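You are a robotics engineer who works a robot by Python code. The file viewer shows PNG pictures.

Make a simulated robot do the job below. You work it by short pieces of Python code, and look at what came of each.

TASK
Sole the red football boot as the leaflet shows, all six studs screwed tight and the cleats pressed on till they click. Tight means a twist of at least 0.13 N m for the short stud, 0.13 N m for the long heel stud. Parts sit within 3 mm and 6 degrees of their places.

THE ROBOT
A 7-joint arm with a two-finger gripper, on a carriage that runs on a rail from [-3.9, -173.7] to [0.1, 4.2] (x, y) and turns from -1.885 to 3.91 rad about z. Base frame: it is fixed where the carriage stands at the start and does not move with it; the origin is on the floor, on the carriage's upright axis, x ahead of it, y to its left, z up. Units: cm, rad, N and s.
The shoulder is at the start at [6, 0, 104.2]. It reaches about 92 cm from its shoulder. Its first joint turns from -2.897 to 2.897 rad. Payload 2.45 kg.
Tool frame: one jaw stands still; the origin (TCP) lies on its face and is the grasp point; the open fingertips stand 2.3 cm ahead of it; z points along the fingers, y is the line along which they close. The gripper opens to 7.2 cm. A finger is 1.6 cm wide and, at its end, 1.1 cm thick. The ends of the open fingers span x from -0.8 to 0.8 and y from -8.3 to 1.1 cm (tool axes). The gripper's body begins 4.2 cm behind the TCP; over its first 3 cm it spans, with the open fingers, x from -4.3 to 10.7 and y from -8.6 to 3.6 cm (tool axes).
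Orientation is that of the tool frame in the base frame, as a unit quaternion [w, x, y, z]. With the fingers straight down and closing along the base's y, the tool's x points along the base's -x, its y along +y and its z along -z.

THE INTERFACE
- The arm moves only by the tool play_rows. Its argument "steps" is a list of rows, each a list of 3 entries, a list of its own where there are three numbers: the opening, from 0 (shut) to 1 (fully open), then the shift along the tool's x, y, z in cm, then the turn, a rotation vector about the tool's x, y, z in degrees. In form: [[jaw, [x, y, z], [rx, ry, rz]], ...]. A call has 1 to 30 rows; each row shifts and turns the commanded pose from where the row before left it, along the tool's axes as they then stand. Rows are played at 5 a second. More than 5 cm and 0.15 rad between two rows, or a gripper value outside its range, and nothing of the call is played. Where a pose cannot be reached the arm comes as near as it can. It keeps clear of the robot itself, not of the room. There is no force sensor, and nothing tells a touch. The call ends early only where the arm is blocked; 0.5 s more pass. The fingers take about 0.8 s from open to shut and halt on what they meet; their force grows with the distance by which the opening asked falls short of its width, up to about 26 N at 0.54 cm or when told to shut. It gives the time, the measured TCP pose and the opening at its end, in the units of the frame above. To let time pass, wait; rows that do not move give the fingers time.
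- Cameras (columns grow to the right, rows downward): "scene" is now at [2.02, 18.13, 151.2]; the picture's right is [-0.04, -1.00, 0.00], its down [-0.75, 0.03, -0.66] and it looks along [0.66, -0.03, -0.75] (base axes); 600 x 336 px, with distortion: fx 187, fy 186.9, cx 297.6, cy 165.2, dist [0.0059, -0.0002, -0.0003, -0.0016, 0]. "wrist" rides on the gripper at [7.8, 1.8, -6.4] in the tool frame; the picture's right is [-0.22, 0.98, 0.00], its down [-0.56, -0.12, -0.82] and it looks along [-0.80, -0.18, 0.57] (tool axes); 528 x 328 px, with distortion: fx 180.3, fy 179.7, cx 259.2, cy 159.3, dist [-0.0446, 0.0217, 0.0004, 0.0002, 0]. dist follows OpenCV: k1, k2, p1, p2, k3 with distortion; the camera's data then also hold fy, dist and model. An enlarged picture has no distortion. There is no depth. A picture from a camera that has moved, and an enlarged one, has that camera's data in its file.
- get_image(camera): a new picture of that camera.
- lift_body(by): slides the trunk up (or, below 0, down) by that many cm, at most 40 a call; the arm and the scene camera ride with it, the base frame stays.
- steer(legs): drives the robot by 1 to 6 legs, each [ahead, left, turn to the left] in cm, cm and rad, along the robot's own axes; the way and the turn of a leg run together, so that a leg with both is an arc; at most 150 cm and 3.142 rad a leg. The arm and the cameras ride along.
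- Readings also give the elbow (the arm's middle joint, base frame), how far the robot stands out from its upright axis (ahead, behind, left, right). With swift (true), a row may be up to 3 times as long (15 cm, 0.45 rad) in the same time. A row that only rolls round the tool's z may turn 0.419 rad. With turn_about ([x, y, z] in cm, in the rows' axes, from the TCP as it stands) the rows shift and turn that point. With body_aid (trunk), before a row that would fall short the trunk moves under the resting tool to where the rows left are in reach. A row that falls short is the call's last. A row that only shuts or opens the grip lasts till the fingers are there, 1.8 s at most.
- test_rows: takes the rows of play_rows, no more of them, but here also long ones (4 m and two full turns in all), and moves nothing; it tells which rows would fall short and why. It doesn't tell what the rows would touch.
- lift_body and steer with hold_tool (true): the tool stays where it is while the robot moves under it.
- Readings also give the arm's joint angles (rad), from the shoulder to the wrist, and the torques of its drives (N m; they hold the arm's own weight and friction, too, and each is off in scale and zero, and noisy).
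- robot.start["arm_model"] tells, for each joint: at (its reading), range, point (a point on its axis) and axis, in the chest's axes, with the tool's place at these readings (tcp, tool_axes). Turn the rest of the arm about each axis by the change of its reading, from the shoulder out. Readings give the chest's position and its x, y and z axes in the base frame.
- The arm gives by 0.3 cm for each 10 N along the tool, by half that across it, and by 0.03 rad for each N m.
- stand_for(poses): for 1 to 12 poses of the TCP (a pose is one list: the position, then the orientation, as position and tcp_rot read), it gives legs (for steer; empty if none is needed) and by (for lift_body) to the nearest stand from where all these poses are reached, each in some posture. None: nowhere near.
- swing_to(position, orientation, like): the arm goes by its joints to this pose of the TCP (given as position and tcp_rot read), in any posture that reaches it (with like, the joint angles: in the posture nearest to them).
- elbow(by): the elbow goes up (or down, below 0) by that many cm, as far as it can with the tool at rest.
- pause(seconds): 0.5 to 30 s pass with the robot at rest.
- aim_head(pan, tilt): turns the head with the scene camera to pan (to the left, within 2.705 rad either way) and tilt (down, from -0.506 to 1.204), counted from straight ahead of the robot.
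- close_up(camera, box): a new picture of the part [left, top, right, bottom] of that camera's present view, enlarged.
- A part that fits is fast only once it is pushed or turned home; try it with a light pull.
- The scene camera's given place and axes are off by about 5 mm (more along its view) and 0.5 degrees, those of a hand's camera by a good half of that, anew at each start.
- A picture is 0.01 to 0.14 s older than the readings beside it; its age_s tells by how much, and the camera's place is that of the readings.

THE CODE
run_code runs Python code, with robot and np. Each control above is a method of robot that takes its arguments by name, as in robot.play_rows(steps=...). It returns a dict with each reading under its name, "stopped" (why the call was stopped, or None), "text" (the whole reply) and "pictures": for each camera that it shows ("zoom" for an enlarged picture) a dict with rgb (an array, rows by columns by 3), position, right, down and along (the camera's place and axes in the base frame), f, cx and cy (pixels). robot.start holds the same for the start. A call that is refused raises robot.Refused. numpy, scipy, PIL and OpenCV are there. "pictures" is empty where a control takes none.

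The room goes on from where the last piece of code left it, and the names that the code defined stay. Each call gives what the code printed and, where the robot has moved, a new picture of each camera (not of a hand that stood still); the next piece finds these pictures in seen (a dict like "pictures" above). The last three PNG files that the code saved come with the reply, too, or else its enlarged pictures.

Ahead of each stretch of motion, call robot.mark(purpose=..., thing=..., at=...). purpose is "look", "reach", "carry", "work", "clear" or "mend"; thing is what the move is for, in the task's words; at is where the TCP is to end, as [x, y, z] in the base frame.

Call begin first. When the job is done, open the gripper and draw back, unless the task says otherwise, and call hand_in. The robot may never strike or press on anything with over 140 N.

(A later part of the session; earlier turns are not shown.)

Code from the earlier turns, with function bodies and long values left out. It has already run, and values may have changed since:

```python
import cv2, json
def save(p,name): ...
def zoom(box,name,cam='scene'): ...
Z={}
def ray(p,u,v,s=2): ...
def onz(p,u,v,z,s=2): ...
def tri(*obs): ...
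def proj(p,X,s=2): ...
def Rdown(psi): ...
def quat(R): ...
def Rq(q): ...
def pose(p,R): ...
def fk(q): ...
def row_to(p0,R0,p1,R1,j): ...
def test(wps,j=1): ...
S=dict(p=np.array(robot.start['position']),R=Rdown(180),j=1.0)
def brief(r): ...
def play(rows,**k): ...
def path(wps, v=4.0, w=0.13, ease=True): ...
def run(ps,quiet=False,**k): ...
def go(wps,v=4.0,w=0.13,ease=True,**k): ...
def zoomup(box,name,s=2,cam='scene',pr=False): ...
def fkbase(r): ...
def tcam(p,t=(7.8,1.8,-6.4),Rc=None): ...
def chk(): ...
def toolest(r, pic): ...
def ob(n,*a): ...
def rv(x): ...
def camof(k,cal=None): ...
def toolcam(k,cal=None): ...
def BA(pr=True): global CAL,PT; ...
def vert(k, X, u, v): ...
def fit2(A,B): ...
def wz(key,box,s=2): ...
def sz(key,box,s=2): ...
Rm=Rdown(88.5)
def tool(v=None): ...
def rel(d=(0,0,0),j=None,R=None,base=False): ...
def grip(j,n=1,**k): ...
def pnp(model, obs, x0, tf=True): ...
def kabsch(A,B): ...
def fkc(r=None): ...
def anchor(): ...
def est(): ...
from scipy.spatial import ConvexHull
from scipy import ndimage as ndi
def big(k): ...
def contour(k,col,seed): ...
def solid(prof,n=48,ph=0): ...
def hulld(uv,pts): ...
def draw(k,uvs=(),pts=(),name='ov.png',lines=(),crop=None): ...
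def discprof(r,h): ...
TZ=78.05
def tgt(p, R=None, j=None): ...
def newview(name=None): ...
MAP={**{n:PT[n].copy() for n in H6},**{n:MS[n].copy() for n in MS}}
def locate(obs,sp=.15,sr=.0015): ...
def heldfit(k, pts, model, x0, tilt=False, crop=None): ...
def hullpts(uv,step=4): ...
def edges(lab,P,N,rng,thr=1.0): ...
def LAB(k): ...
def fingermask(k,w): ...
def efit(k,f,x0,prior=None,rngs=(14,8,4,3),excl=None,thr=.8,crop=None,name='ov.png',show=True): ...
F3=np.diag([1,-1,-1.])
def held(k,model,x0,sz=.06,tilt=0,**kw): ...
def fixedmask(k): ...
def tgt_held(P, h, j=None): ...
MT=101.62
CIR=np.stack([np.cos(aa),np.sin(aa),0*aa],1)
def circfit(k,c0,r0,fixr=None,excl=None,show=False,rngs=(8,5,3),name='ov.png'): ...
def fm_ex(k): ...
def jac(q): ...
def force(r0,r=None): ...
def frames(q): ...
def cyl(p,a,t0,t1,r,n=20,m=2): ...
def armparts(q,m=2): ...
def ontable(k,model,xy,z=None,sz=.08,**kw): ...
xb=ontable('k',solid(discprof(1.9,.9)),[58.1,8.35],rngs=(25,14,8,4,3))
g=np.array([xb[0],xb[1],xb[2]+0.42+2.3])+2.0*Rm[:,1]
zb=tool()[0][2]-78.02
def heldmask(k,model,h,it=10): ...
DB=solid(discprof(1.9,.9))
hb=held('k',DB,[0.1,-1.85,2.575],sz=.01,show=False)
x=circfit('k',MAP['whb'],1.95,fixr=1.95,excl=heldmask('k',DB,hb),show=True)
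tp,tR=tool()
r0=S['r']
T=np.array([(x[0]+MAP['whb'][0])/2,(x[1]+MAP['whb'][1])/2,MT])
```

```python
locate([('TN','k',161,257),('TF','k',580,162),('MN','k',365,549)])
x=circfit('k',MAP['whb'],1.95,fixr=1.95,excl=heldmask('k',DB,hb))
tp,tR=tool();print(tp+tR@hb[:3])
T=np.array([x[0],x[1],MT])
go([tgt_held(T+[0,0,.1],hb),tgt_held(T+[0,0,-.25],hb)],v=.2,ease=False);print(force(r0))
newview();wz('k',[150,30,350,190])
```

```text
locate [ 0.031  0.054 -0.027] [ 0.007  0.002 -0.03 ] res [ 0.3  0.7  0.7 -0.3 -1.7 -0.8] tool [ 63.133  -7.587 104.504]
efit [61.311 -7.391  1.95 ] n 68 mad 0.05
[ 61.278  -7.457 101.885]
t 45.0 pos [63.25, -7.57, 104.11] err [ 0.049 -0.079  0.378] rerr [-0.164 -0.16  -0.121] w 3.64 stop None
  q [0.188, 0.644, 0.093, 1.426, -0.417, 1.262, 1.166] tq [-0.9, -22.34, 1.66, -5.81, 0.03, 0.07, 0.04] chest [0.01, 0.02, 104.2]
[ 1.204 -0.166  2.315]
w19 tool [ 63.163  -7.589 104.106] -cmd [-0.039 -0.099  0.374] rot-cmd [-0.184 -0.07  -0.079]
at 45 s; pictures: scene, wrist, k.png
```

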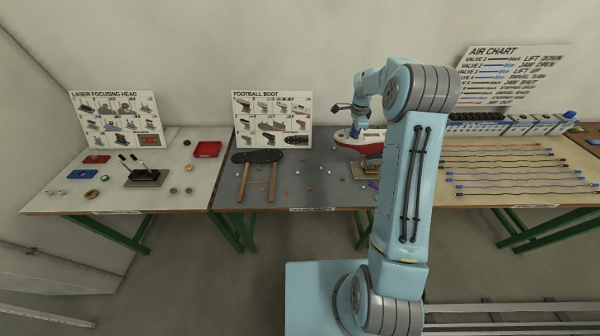

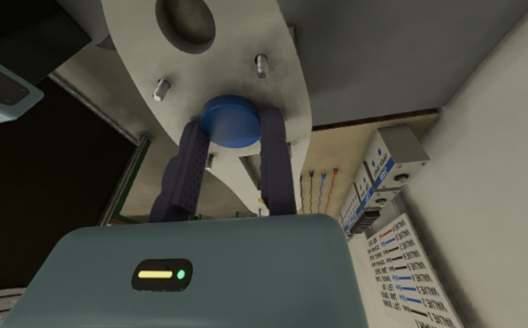

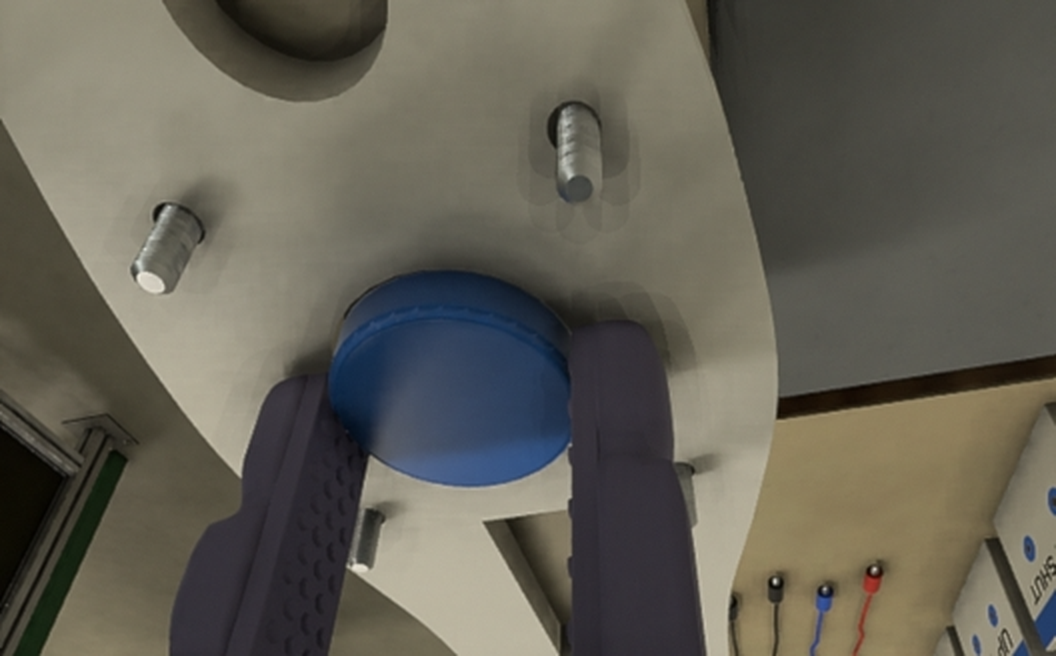

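```python
locate([('TN','k',150,281),('TF','k',577,187),('MN','k',361,567)])
tp,tR=tool();print(tp+tR@hb[:3],T)
c=camof('k');draw('k',lines=[proj(c,T+1.95*CIR)],crop=(280,220,660,520))
```

```text
locate [0.02  0.055 0.017] [ 0.001  0.006 -0.035] res [ 0.5  0.6  0.7 -0.4 -2.1 -0.4] tool [ 63.183  -7.535 104.123]
[ 61.329  -7.405 101.503] [ 61.311  -7.391 101.62 ]
at 45 s; pictures: ov.png
```

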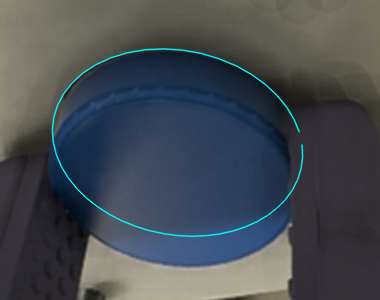

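```python
go([rel((-0.02,0,-0.15),base=True)],v=.2,ease=False);F=force(r0);print(F)
if F[2]<5:
    robot.mark(purpose='clear',thing='blue disc',at=[63.2,-7.5,107])
    run([rel((0.03,0,0.05),j=0.6,base=True)]*2,quiet=True)
    go([rel((0.05,0,0.8),j=0.62,base=True),rel((0.05,0,3.4),j=0.62,base=True)],v=1.5)
newview();wz('k',[150,10,350,170])
```

```text
t 45.4 pos [63.14, -7.54, 103.91] err [-0.041 -0.049  0.328] rerr [-0.162  0.002 -0.121] w 3.64 stop None
  q [0.188, 0.646, 0.093, 1.429, -0.415, 1.258, 1.166] tq [-1.51, -20.39, 1.29, -5.66, -0.09, 0.08, 0.02] chest [0.01, 0.02, 104.2]
[0.735 0.143 4.294]
t 47.4 pos [63.27, -7.56, 107.16] err [ 0.009 -0.069  0.128] rerr [0.    0.    0.041] w 4.46 stop None
  q [0.183, 0.618, 0.087, 1.375, -0.44, 1.36, 1.121] tq [-1.33, -22.74, 1.33, -6.98, -0.12, 0.02, 0.12] chest [0.02, 0.02, 104.2]
w20 tool [ 63.213  -7.508 107.156] -cmd [-0.049 -0.017  0.124] rot-cmd [-0.06   0.075  0.099]
at 47 s; pictures: scene, wrist, k.png
```

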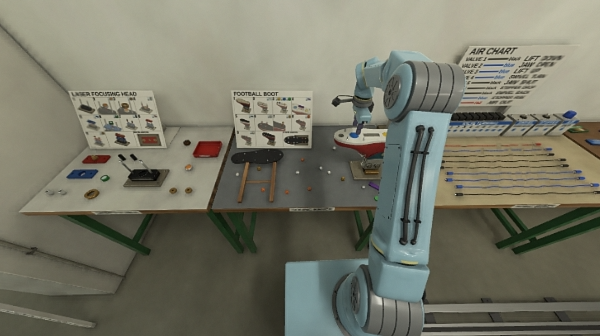

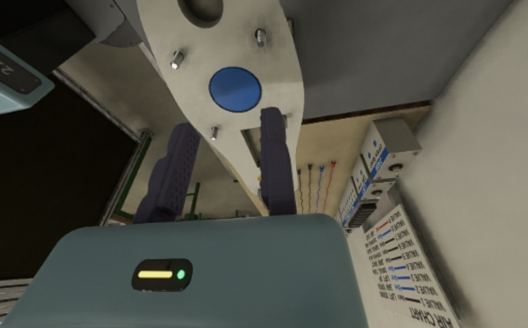

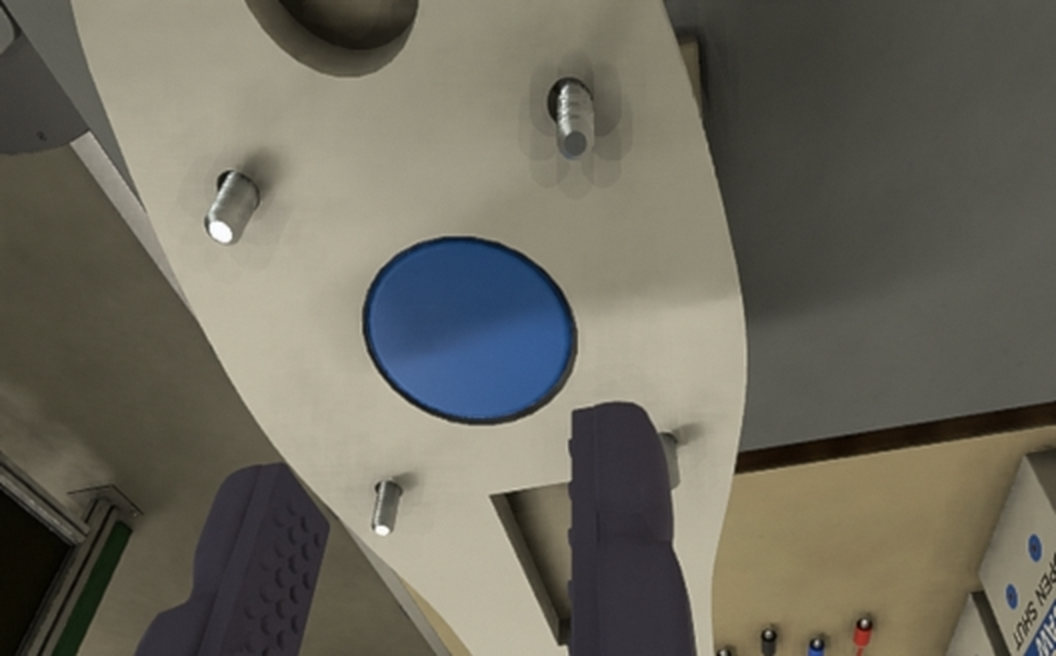

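```python
robot.mark(purpose='reach',thing='green disc',at=[45.7,-18.9,80.8])
go([([53,-13,108],Rm,0.55),([47,-18,102],Rm,0.5),([45.75,-18.9,90],Rm,0.48),([45.75,-18.9,84],Rm,0.48)],quiet=True)
go([([45.75,-18.9,82.6],Rm,0.48)],v=.7,ease=False)
newview();wz('k',[170,55,330,155]);DG=solid(discprof(1.1,.9))
xg=ontable('k',DG,[44.5,-18.95],rngs=(25,14,8,4,3))
```

```text
t 51.1 pos [45.77, -19.07, 82.73] err [ 0.02 -0.17  0.13] rerr [-0.082 -0.08   0.041] w 3.46 stop None
  q [0.471, 0.764, 0.033, 2.079, -0.159, 0.344, 1.129] tq [-0.99, -20.7, 1.19, -3.0, -0.09, -0.02, 0.03] chest [-0.1, 0.14, 104.3]
w21 tool [ 45.76  -19.     82.787] -cmd [ 0.01  -0.1    0.187] rot-cmd [-0.013 -0.094  0.134]
efit [ 44.649 -19.125  77.925] n 155 mad 0.04
at 51 s; pictures: scene, wrist, k.png, ov.png
```

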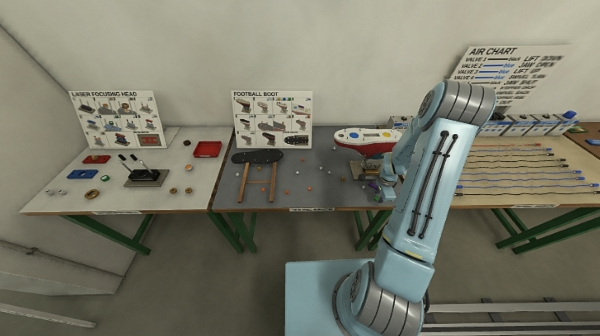

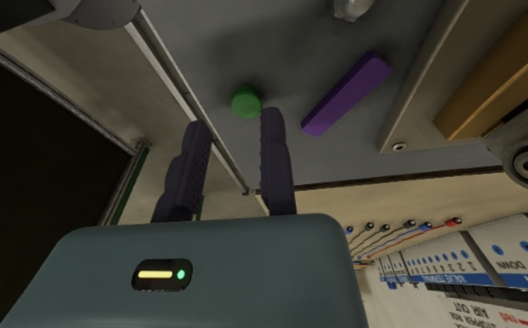

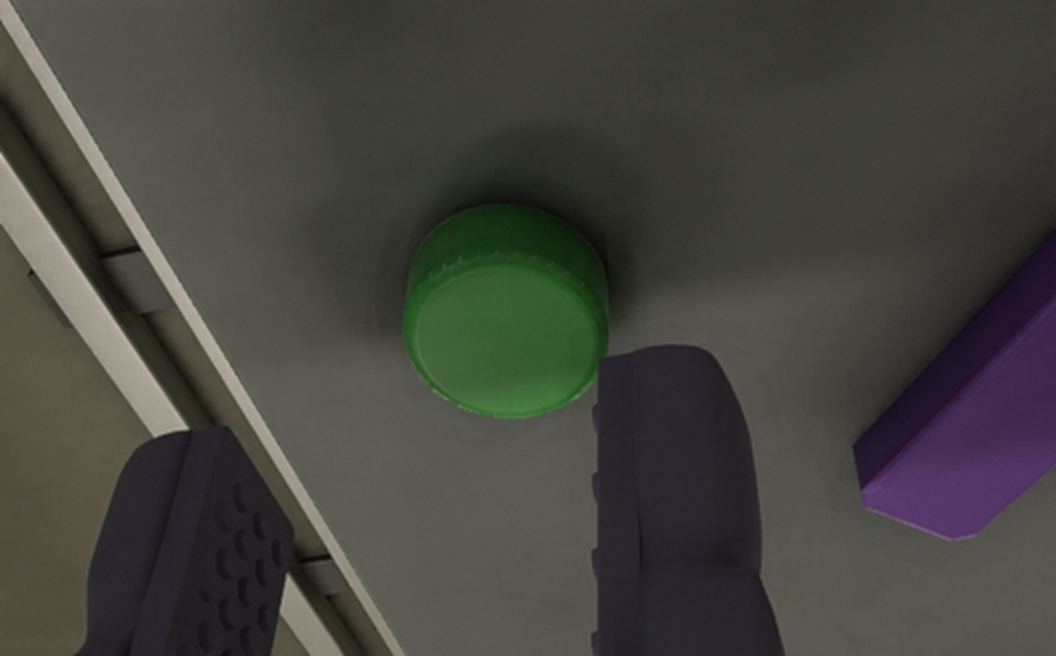

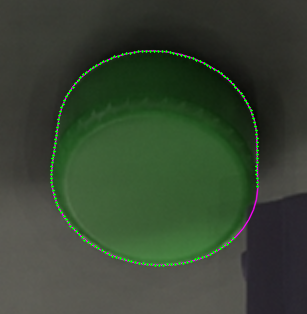

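```python
wz('pb',[280,40,430,165])
g=np.array([xg[0],xg[1]+.03,xg[2]+0.47+2.3])+1.22*Rm[:,1]
go([tgt(g,j=0.42)],v=.7,quiet=True,ease=False);grip(0)
newview();zb=tool()[0][2]-78.02
wz('k',[190,70,310,150]);hg=held('k',DG,[0,-1.05,zb],sz=.03,show=False)
robot.mark(purpose='carry',thing='green disc',at=[62.5,-2.1,104])
go([rel((0,0,-3)),([47,-17,101],Rm,0),([53,-11,107.5],Rm,0),([61.5,-3,107.5],Rm,0),([62.5,-2.1,106.5],Rm,0)],quiet=True)
go([([62.5,-2.1,105.0],Rm,0)],v=.6,ease=False)
newview();wz('k',[170,55,330,165])
```

```text
t 52.6 pos [45.97, -19.01, 80.75] err [0.111 0.017 0.241] rerr [ 0.08  -0.082  0.041] w 2.06 stop None
  q [0.466, 0.817, 0.026, 2.065, -0.145, 0.3, 1.138] tq [-1.23, -21.05, 1.14, -2.48, -0.1, -0.03, 0.09] chest [-0.09, 0.14, 104.3]
w22 tool [ 45.891 -19.059  80.706] -cmd [ 0.032 -0.031  0.197] rot-cmd [ 0.034 -0.035  0.09 ]
efit [-0.111 -1.051  2.648 -0.    -0.   ] n 165 mad 0.5
t 56.6 pos [62.64, -2.18, 105.14] err [ 0.14 -0.08  0.14] rerr [ 0.08  -0.082  0.041] w 2.04 stop None
  q [0.112, 0.611, 0.113, 1.457, -0.424, 1.265, 1.26] tq [-1.12, -22.43, 1.5, -6.58, -0.05, -0.01, 0.06] chest [-0.09, 0.14, 104.29]
w23 tool [ 62.645  -2.269 105.094] -cmd [ 0.145 -0.169  0.094] rot-cmd [ 0.054 -0.081  0.04 ]
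at 57 s; pictures: scene, wrist, pb.png, k.png
```

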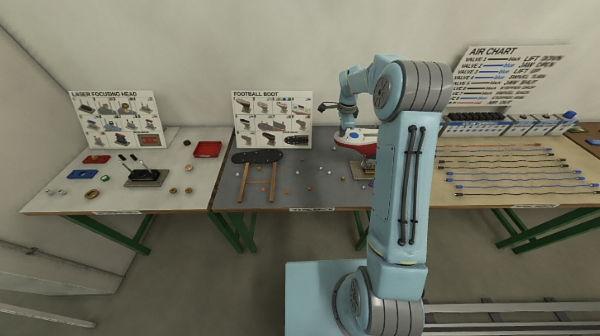

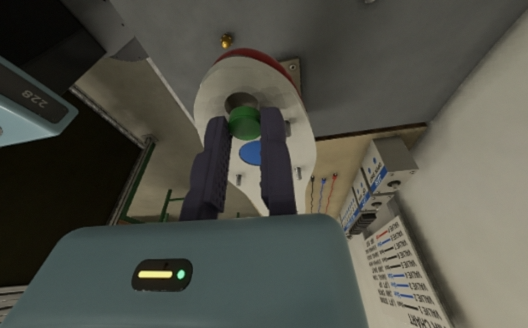

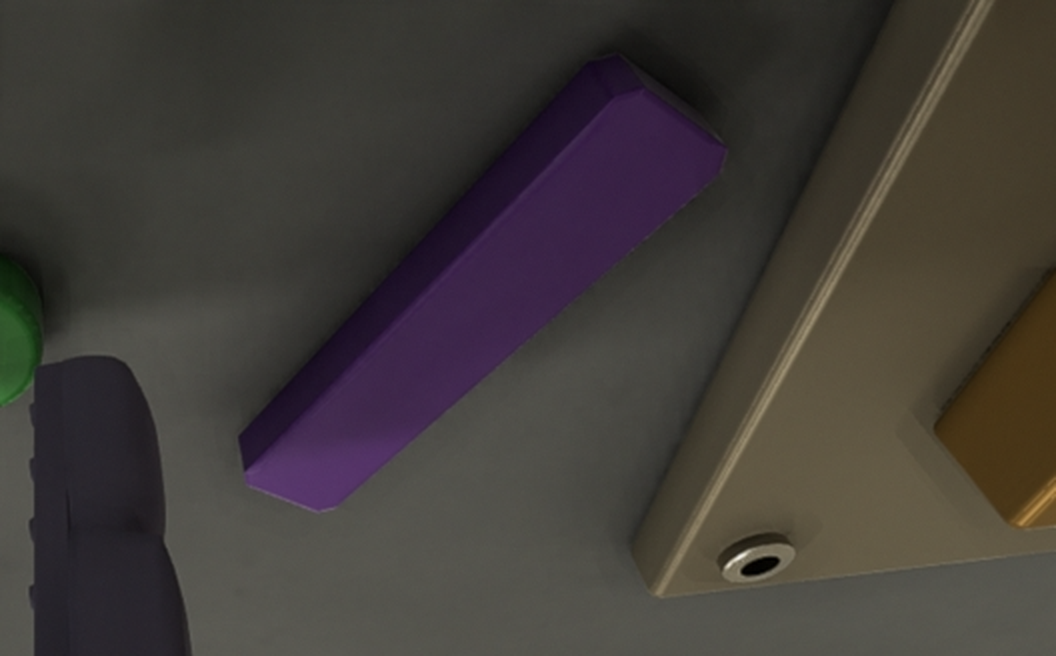

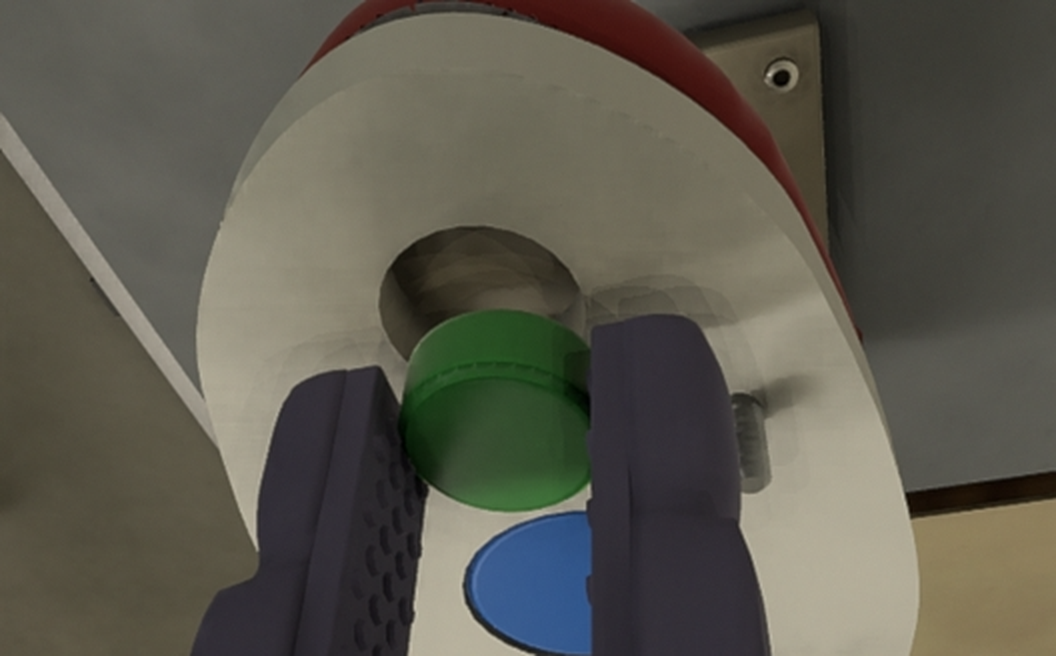

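```python
MAP['sc3']=PT['sc3'].copy()
locate([('TF','k',757,487),('sc3','k',782,76)],sp=.1)
hg=held('k',DG,[-.11,-1.05,2.66],sz=.02,show=False)
x=circfit('k',MAP['whg'],1.15,fixr=1.15,excl=heldmask('k',DG,hg),show=True,rngs=(16,8,5,3))
tp,tR=tool();print(tp+tR@hg[:3],MAP['whg'])
r0=S['r'];T=np.array([x[0],x[1],MT])
go([tgt_held(T+[0,0,.55],hg),tgt_held(T+[0,0,.12],hg)],v=.3,ease=False);print(force(r0))
newview();wz('k',[170,55,330,165])
x=circfit('k',T,1.15,fixr=1.15,excl=heldmask('k',DG,hg,6),rngs=(8,5,3));tp,tR=tool();print(tp+tR@hg[:3])
```

```text
locate [-0.071 -0.026 -0.085] [-0.063  0.046 -0.023] res [ 0.1 -0.6 -0.7  1.3] tool [ 62.574  -2.294 105.009]
efit [-0.116 -1.052  2.659 -0.    -0.   ] n 128 mad 0.49
efit [61.342 -1.959  1.139] n 90 mad 0.06
[ 61.52   -2.383 102.35 ] [ 61.405  -2.065 101.62 ]
t 57.8 pos [62.26, -1.77, 104.39] err [-0.061 -0.094  0.   ] rerr [ 0.08  -0.082  0.041] w 2.04 stop None
  q [0.105, 0.611, 0.113, 1.484, -0.415, 1.236, 1.278] tq [-1.07, -22.3, 1.63, -6.52, -0.03, 0.03, 0.05] chest [-0.09, 0.14, 104.29]
[ 0.169 -0.139  0.094]
w24 tool [ 62.244  -1.85  104.354] -cmd [-0.077 -0.174 -0.036] rot-cmd [0.038 0.02  0.085]
efit [61.309 -1.976  1.15 ] n 31 mad 0.19
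[ 61.188  -1.938 101.696]
at 58 s; pictures: scene, wrist, ov.png, k.png
```

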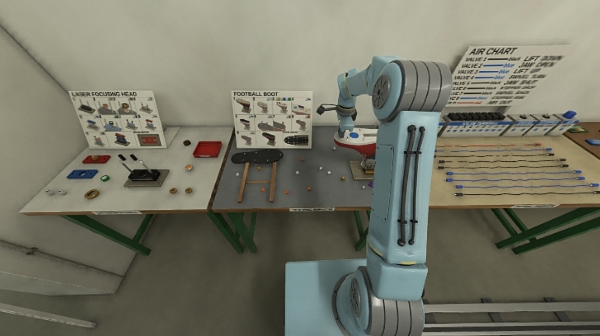

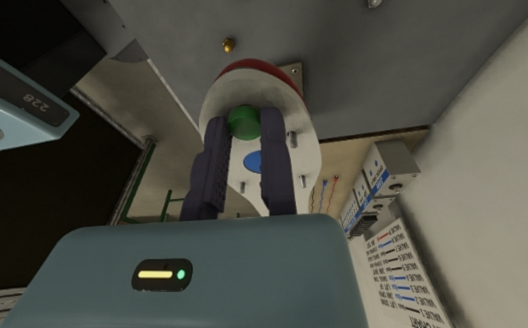

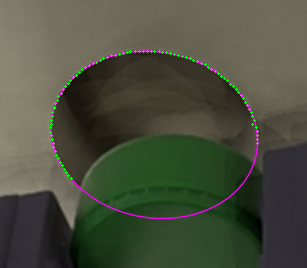

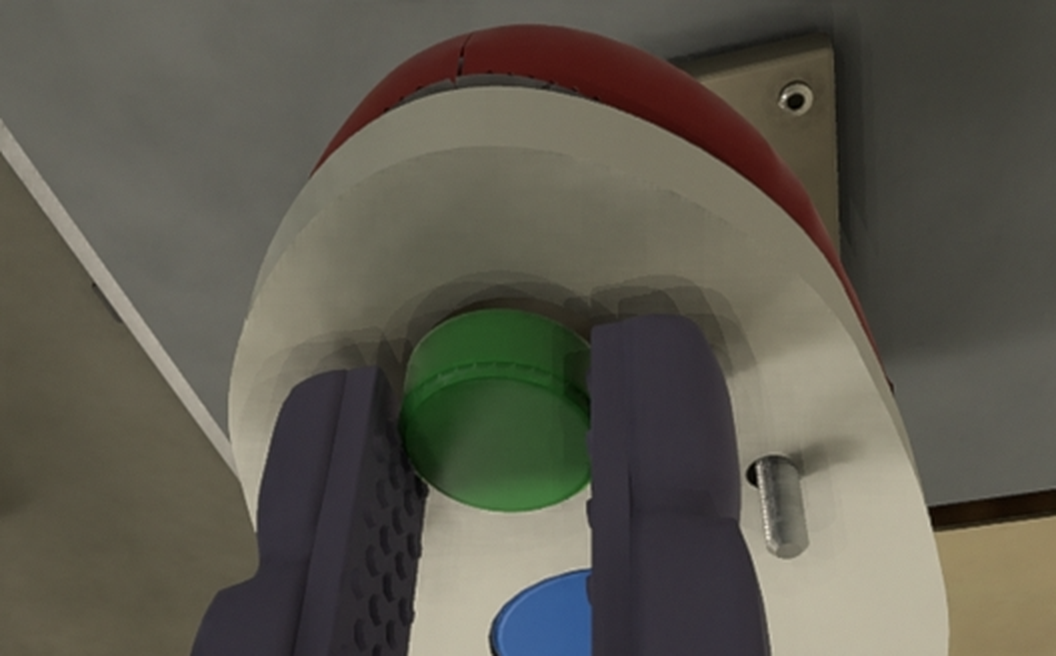

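```python
wz('k2',[220,120,330,200])
```

```text
at 58 s; pictures: k2.png
```

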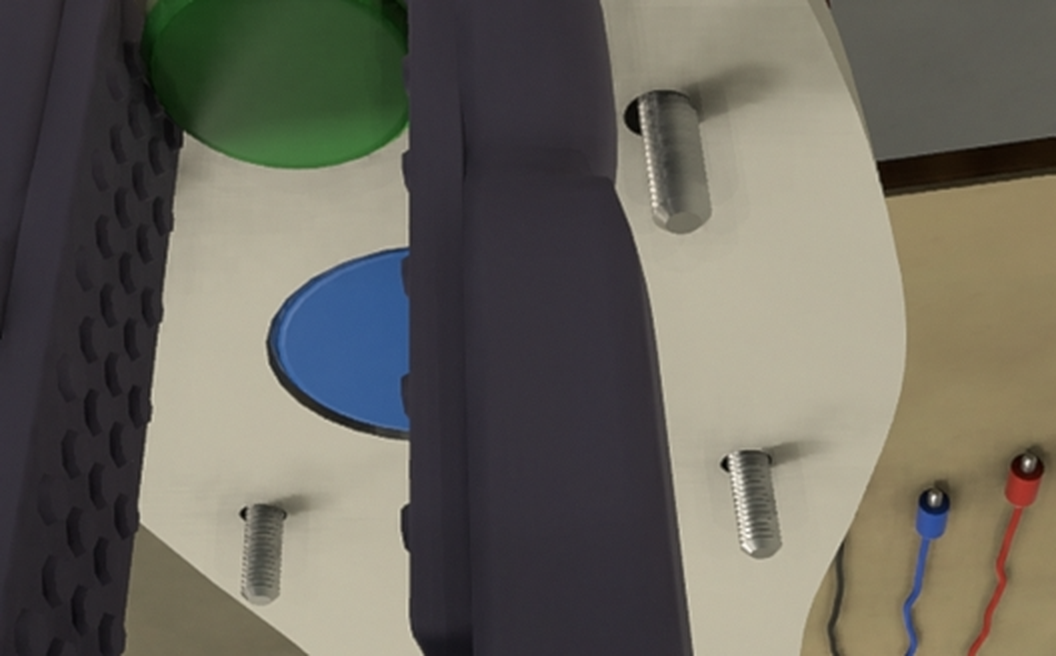

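```python
locate([('TF','k2',682,222),('MF','k2',762,551),('MN','k2',260,599),('sc3','k',796,98)])
tp,tR=tool();print(tp+tR@hg[:3])
T=np.array([61.385,-2.02,MT])
go([tgt_held(T+[0,0,.06],hg)],v=.2,ease=False,quiet=True);go([tgt_held(T+[0,0,-.27],hg)],v=.2,ease=False);print(force(r0))
newview();wz('k',[190,70,330,200])
```

```text
locate [0.081 0.046 0.032] [-0.119  0.055 -0.094] res [ 1.4 -0.7  0.1  0.3 -1.8 -0.4 -0.9  2.4] tool [ 62.325  -1.804 104.386]
[ 61.267  -1.896 101.728]
t 58.9 pos [62.42, -2.0, 104.2] err [-0.02  -0.2    0.189] rerr [ 0.08  -0.082  0.041] w 2.04 stop None
  q [0.106, 0.616, 0.112, 1.48, -0.414, 1.23, 1.278] tq [-1.32, -21.43, 1.46, -6.01, 0.02, -0.03, 0.08] chest [-0.1, 0.14, 104.3]
[-0.155 -0.269  1.944]
w25 tool [ 62.466  -2.007 104.172] -cmd [ 0.026 -0.207  0.16 ] rot-cmd [-0.005 -0.119  0.077]
at 59 s; pictures: scene, wrist, k.png
```

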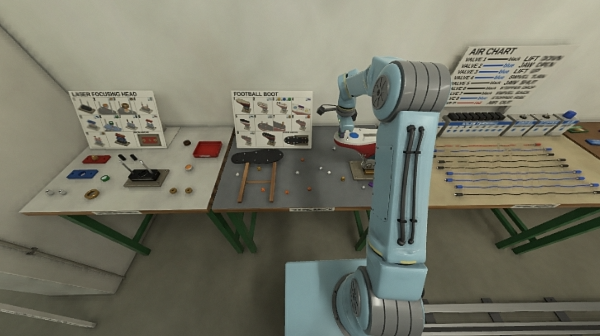

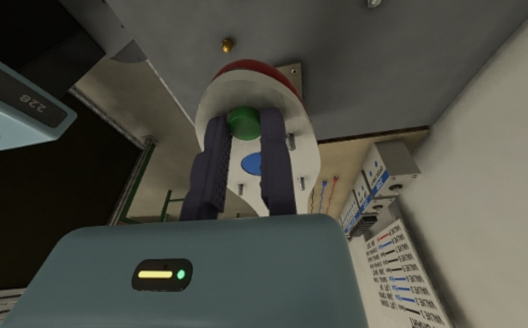

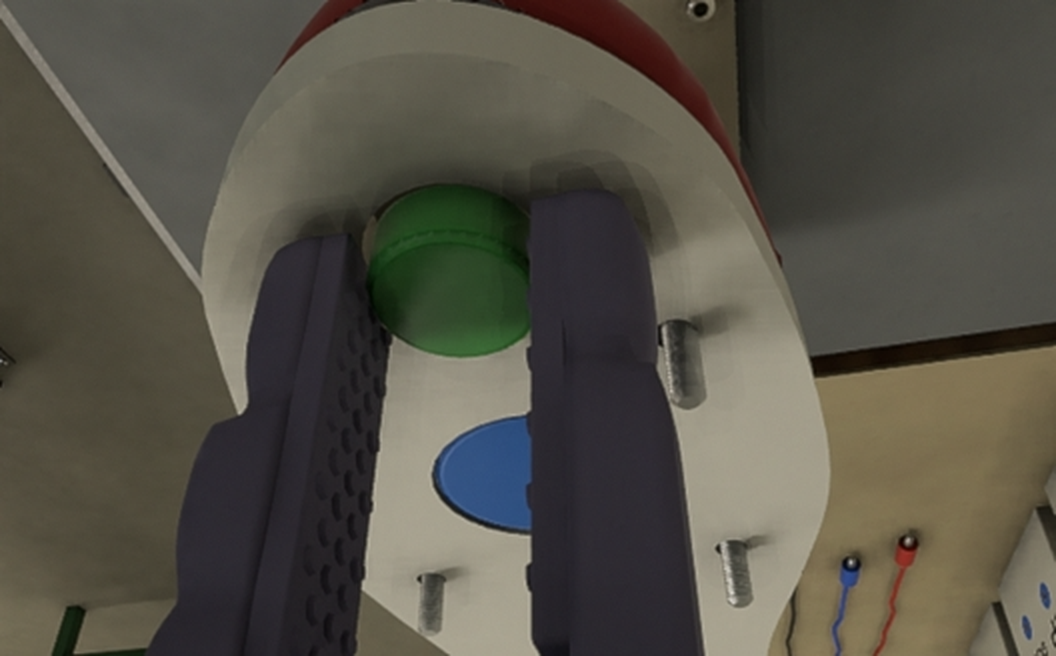

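```python
go([rel((-0.09,0,-0.05),base=True),rel((-0.08,0,-0.18),base=True)],v=.1,ease=False);print(force(r0))
newview();wz('k',[205,85,285,145])
```

```text
t 59.7 pos [62.37, -1.88, 103.99] err [ 0.01  -0.08   0.159] rerr [ 0.08  -0.082  0.041] w 2.04 stop None
  q [0.105, 0.616, 0.112, 1.489, -0.41, 1.223, 1.281] tq [-1.52, -22.06, 1.74, -6.55, -0.1, 0.17, 0.07] chest [-0.09, 0.14, 104.29]
[ 0.746 -0.24  -0.176]
w26 tool [ 62.311  -1.883 103.903] -cmd [-0.049 -0.083  0.072] rot-cmd [ 0.056 -0.004  0.083]
at 60 s; pictures: scene, wrist, k.png
```

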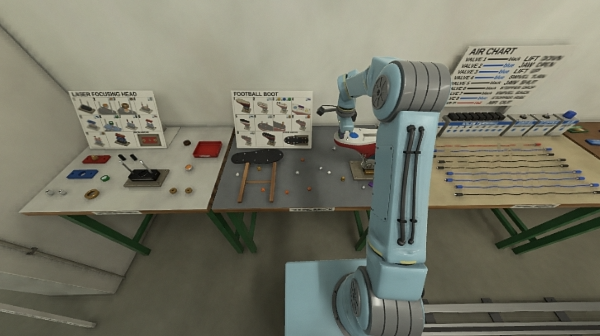

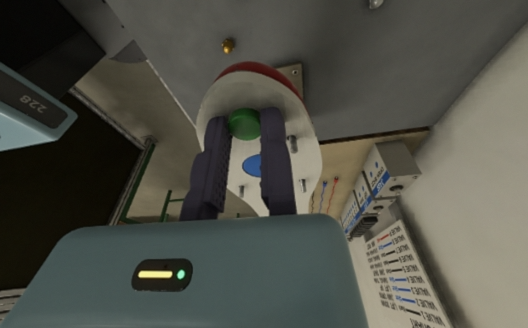

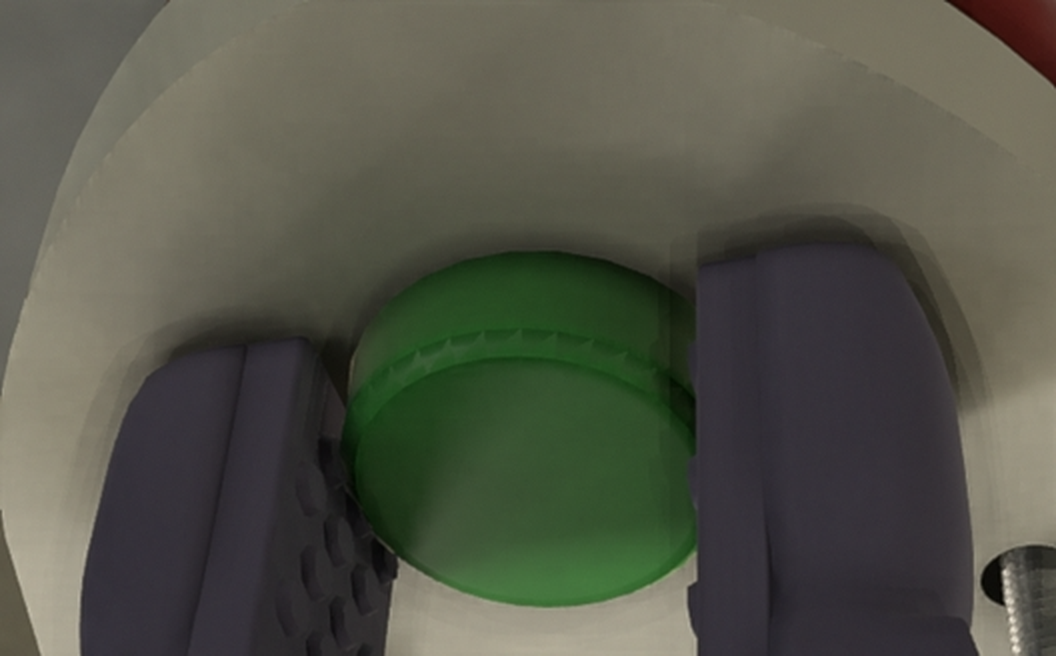

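```python
robot.mark(purpose='clear',thing='green disc',at=[62.4,-1.9,107])
run([rel((0.04,0,0.03),j=0.37,base=True)]*2,quiet=True)
go([rel((0.05,0,0.8),j=0.39,base=True),rel((0.05,0,3.4),j=0.42,base=True)],v=1.5)
newview();wz('k',[170,30,330,170])
def barmodel(L,Wd,h=.9,c=.2):
    o=[(sx*(L/2-a),sy*(Wd/2-b)) for sx in(1,-1) for sy in(1,-1) for a,b in((0,c),(c,0))]
    return np.array([(x,y,z) for x,y in o for z in(0,h)])
c=camof('pb');A=onz(c,685,118,78.85);B=onz(c,284,498,78.85);print(A,B)
f=lambda x:proj(c,barmodel(x[3],x[4],c=x[5])@rv([0,0,x[2]]).T+[x[0],x[1],77.95])
xp=efit('pb',f,[*(A+B)[:2]/2,np.arctan2(*(A-B)[[1,0]]),6.5,1.7,.2],rngs=(20,10,5,3));print(np.degrees(xp[2]))
```

```text
t 61.8 pos [62.46, -2.0, 107.28] err [ 0.01  -0.2    0.019] rerr [0.    0.    0.041] w 3.04 stop None
  q [0.101, 0.586, 0.105, 1.428, -0.438, 1.332, 1.232] tq [-1.5, -22.0, 1.52, -7.0, -0.1, 0.11, 0.09] chest [-0.08, 0.14, 104.29]
w27 tool [ 62.496  -1.997 107.371] -cmd [ 0.046 -0.197  0.11 ] rot-cmd [-0.012 -0.04   0.155]
[ 53.022 -18.044  78.85 ] [ 48.771 -23.021  78.85 ]
efit [ 50.893 -20.594   0.855   6.452   1.714   0.112] n 331 mad 0.03
49.00422076550807
at 62 s; pictures: scene, wrist, k.png, ov.png
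```

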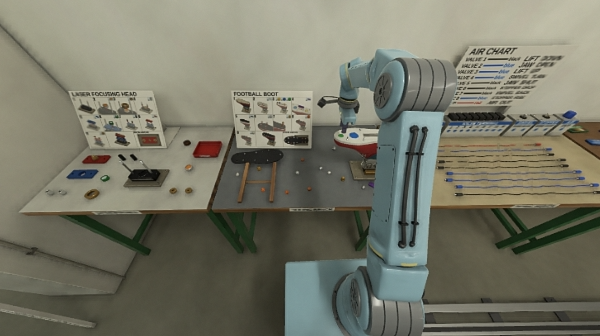

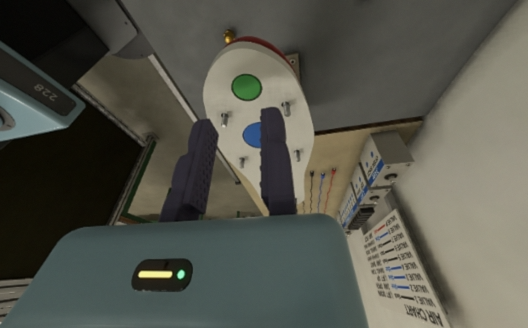

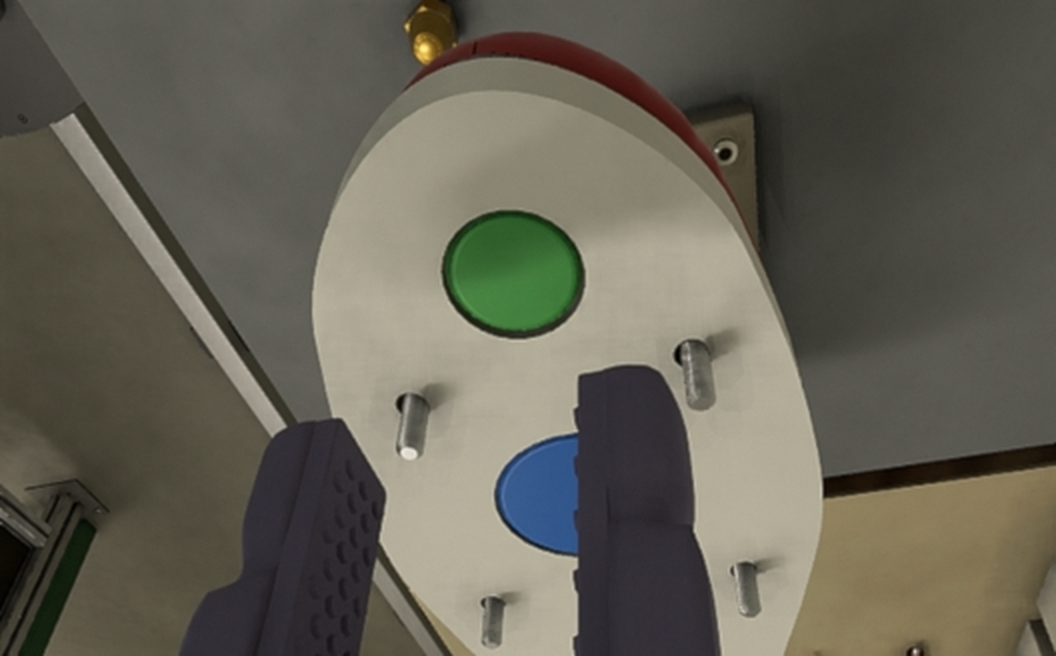

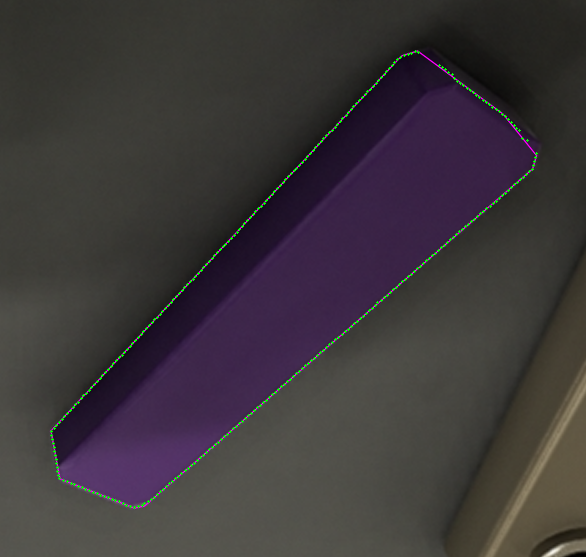

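```python
Rb=Rdown(229.0);cb=np.array([50.92,-20.56,0]);gb=cb+1.7*Rb[:,0]+1.02*Rb[:,1]
robot.mark(purpose='reach',thing='purple bar',at=[gb[0],gb[1],80.8])
go([([51,-12,108],Rdown(165),0.42),([46.5,-20.5,103],Rb,0.42),([47.2,-21.2,87],Rb,0.42),(gb+[0,0,84],Rb,0.42)],w=.145,quiet=True)
go([(gb+[0,0,82.6],Rb,0.42)],v=.7,ease=False)
newview();wz('k',[170,55,330,175])
c=camof('k');BM=barmodel(6.55,1.75,c=.14)
f=lambda x:proj(c,BM@rv([0,0,x[2]]).T+[x[0],x[1],x[3]])
xp=efit('k',f,[50.92,-20.56,np.radians(49),78.0],prior=lambda x:[(x[3]-78)/.03],excl=fm_ex('k'),rngs=(25,12,6,3));print(np.degrees(xp[2]))
```

```text
t 67.8 pos [49.06, -21.22, 82.63] err [ 0.025 -0.046  0.03 ] rerr [0.057 0.152 0.03 ] w 3.04 stop None
  q [0.707, 0.846, 0.339, 1.934, -0.724, 0.536, -0.932] tq [-1.29, -22.47, 3.06, -3.52, -0.18, -0.15, 0.07] chest [-0.09, 0.15, 104.28]
w28 tool [ 49.06  -21.276  82.63 ] -cmd [ 0.025 -0.102  0.03 ] rot-cmd [0.131 0.083 0.045]
efit [ 50.825 -20.503   0.865  78.021] n 182 mad 0.15
49.54814939361953
at 68 s; pictures: scene, wrist, k.png, ov.png
```

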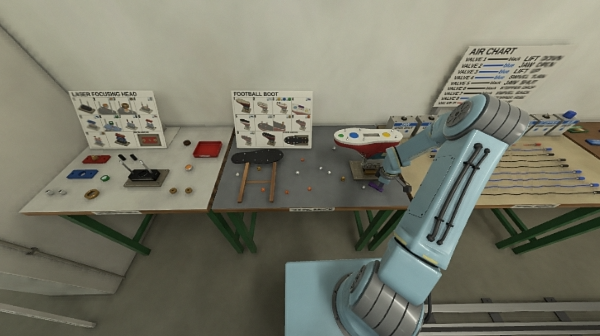

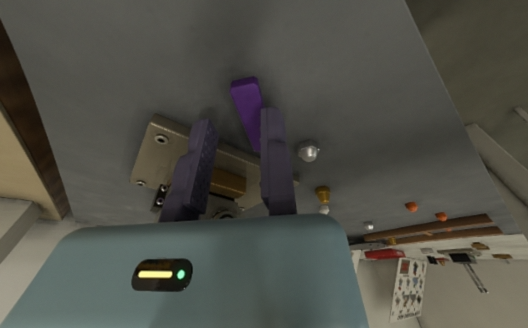

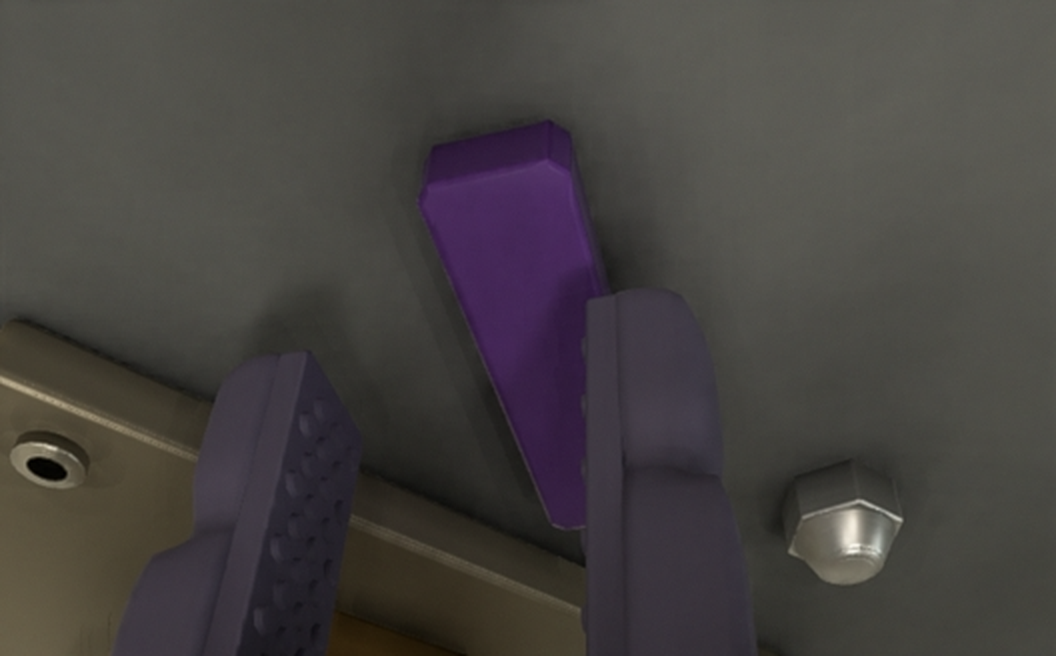

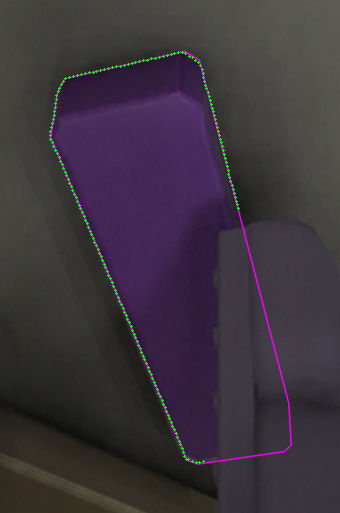

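```python
Z['b28']=Z['k'];wz('c28',[290,130,460,240])
Rb=Rdown(229.4);gb=np.array([xp[0],xp[1],xp[3]+.44+2.3])+1.7*Rb[:,0]+.98*Rb[:,1]
go([tgt(gb,R=Rb,j=0.35)],v=.7,quiet=True,ease=False);grip(0)
newview();zb=tool()[0][2]-78.02
Rs=Rdown(268.4);cs=np.mean([MAP['slot%d'%i] for i in(1,2,3,4)],0);gs=cs+1.7*Rs[:,0]+.85*Rs[:,1]
robot.mark(purpose='carry',thing='purple bar',at=[gs[0],gs[1],104])
go([rel((0,0,-1.5)),([47.2,-21.2,87],Rb,0),([46.5,-20.5,102],Rb,0),([52,-18.5,108],Rdown(250),0),([59.5,-16.5,107.5],Rs,0),([gs[0],gs[1],106.5],Rs,0)],quiet=True)
go([([gs[0],gs[1],105.1],Rs,0)],v=.6,ease=False)
newview();wz('k',[150,55,350,205]);print(zb)
```

```text
t 69.3 pos [48.85, -21.14, 80.79] err [-0.1   -0.086  0.059] rerr [0.104 0.048 0.038] w 1.72 stop None
  q [0.688, 0.88, 0.311, 1.937, -0.735, 0.489, -0.902] tq [-1.48, -22.88, 3.03, -3.01, -0.17, -0.14, 0.1] chest [-0.09, 0.14, 104.28]
w29 tool [ 48.829 -21.189  80.753] -cmd [-0.12  -0.135  0.022] rot-cmd [ 0.139  0.106 -0.052]
t 73.4 pos [60.22, -16.51, 105.34] err [ 0.031 -0.186  0.24 ] rerr [0.002 0.162 0.141] w 1.7 stop None
  q [0.707, 0.698, 0.695, 1.452, -0.857, 1.372, -1.873] tq [-0.93, -22.75, 5.12, -6.15, -0.18, -0.28, 0.04] chest [-0.09, 0.14, 104.25]
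w30 tool [ 60.214 -16.512 105.386] -cmd [ 0.025 -0.188  0.286] rot-cmd [-0.075  0.072  0.119]
2.7327068235421734
at 73 s; pictures: scene, wrist, c28.png, k.png
```

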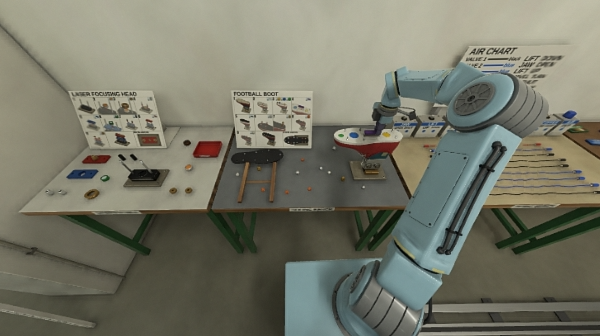

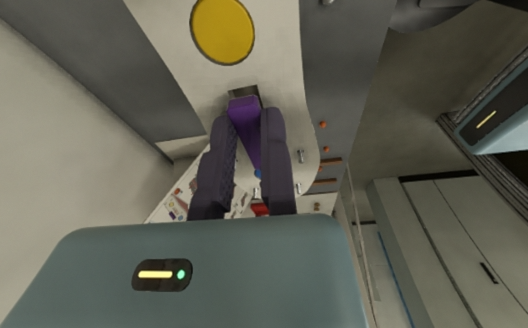

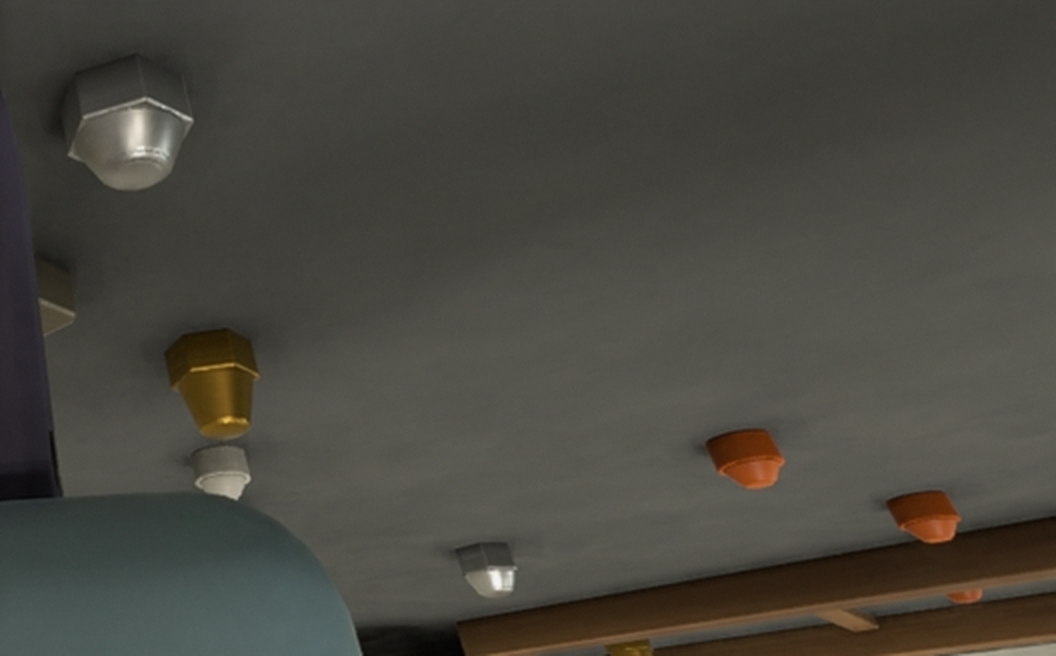

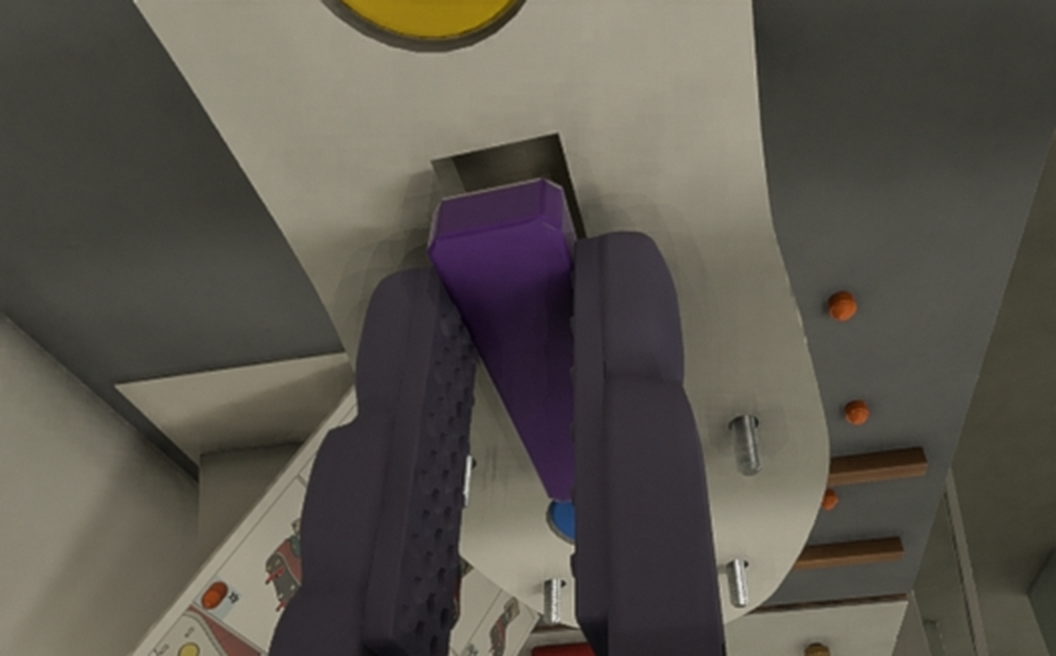

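```python
Z['b30']=Z['k']
locate([('slot2','k',431,161),('slot3','k',558,133),('MN','k',751,468),('TN','k',740,603),('TF','k',553,619)])
c=toolcam('k')
f=lambda x:proj(c,BM@(rv([0,x[4],x[3]])@F3).T+x[:3])
hp=efit('k',f,[-1.7,-.87,2.73,0,0],prior=lambda x:[(x[2]-2.73)/.03,x[3]/.005,x[4]/.01],excl=fm_ex('k'),rngs=(14,8,4,3))
tp,tR=tool();print(tp+tR@hp[:3],cs,'yaw',np.degrees(np.arctan2(tR[1,0],tR[0,0]))%360)
c=camof('k');s2,s3=onz(c,431,161,MT),onz(c,558,133,MT);print(s2,s3,MAP['slot2'],MAP['slot3'])
sz('t',[345,125,400,155])
```

```text
locate [-0.068  0.015  0.   ] [ 0.061  0.021 -0.175] res [ 2.2 -1.6  1.5 -0.3 -2.6  1.4 -1.3  0.3 -2.3  1.6] tool [ 60.146 -16.497 105.386]
efit [-1.776 -0.802  2.726 -0.007  0.009] n 127 mad 0.04
[ 60.994 -14.745 102.659] [ 61.086 -14.649 101.625] yaw 268.3445701641084
[ 61.969 -17.988 101.62 ] [ 60.085 -17.956 101.62 ] [ 61.927 -18.005 101.622] [ 60.063 -17.957 101.623]
at 73 s; pictures: ov.png, t.png
```

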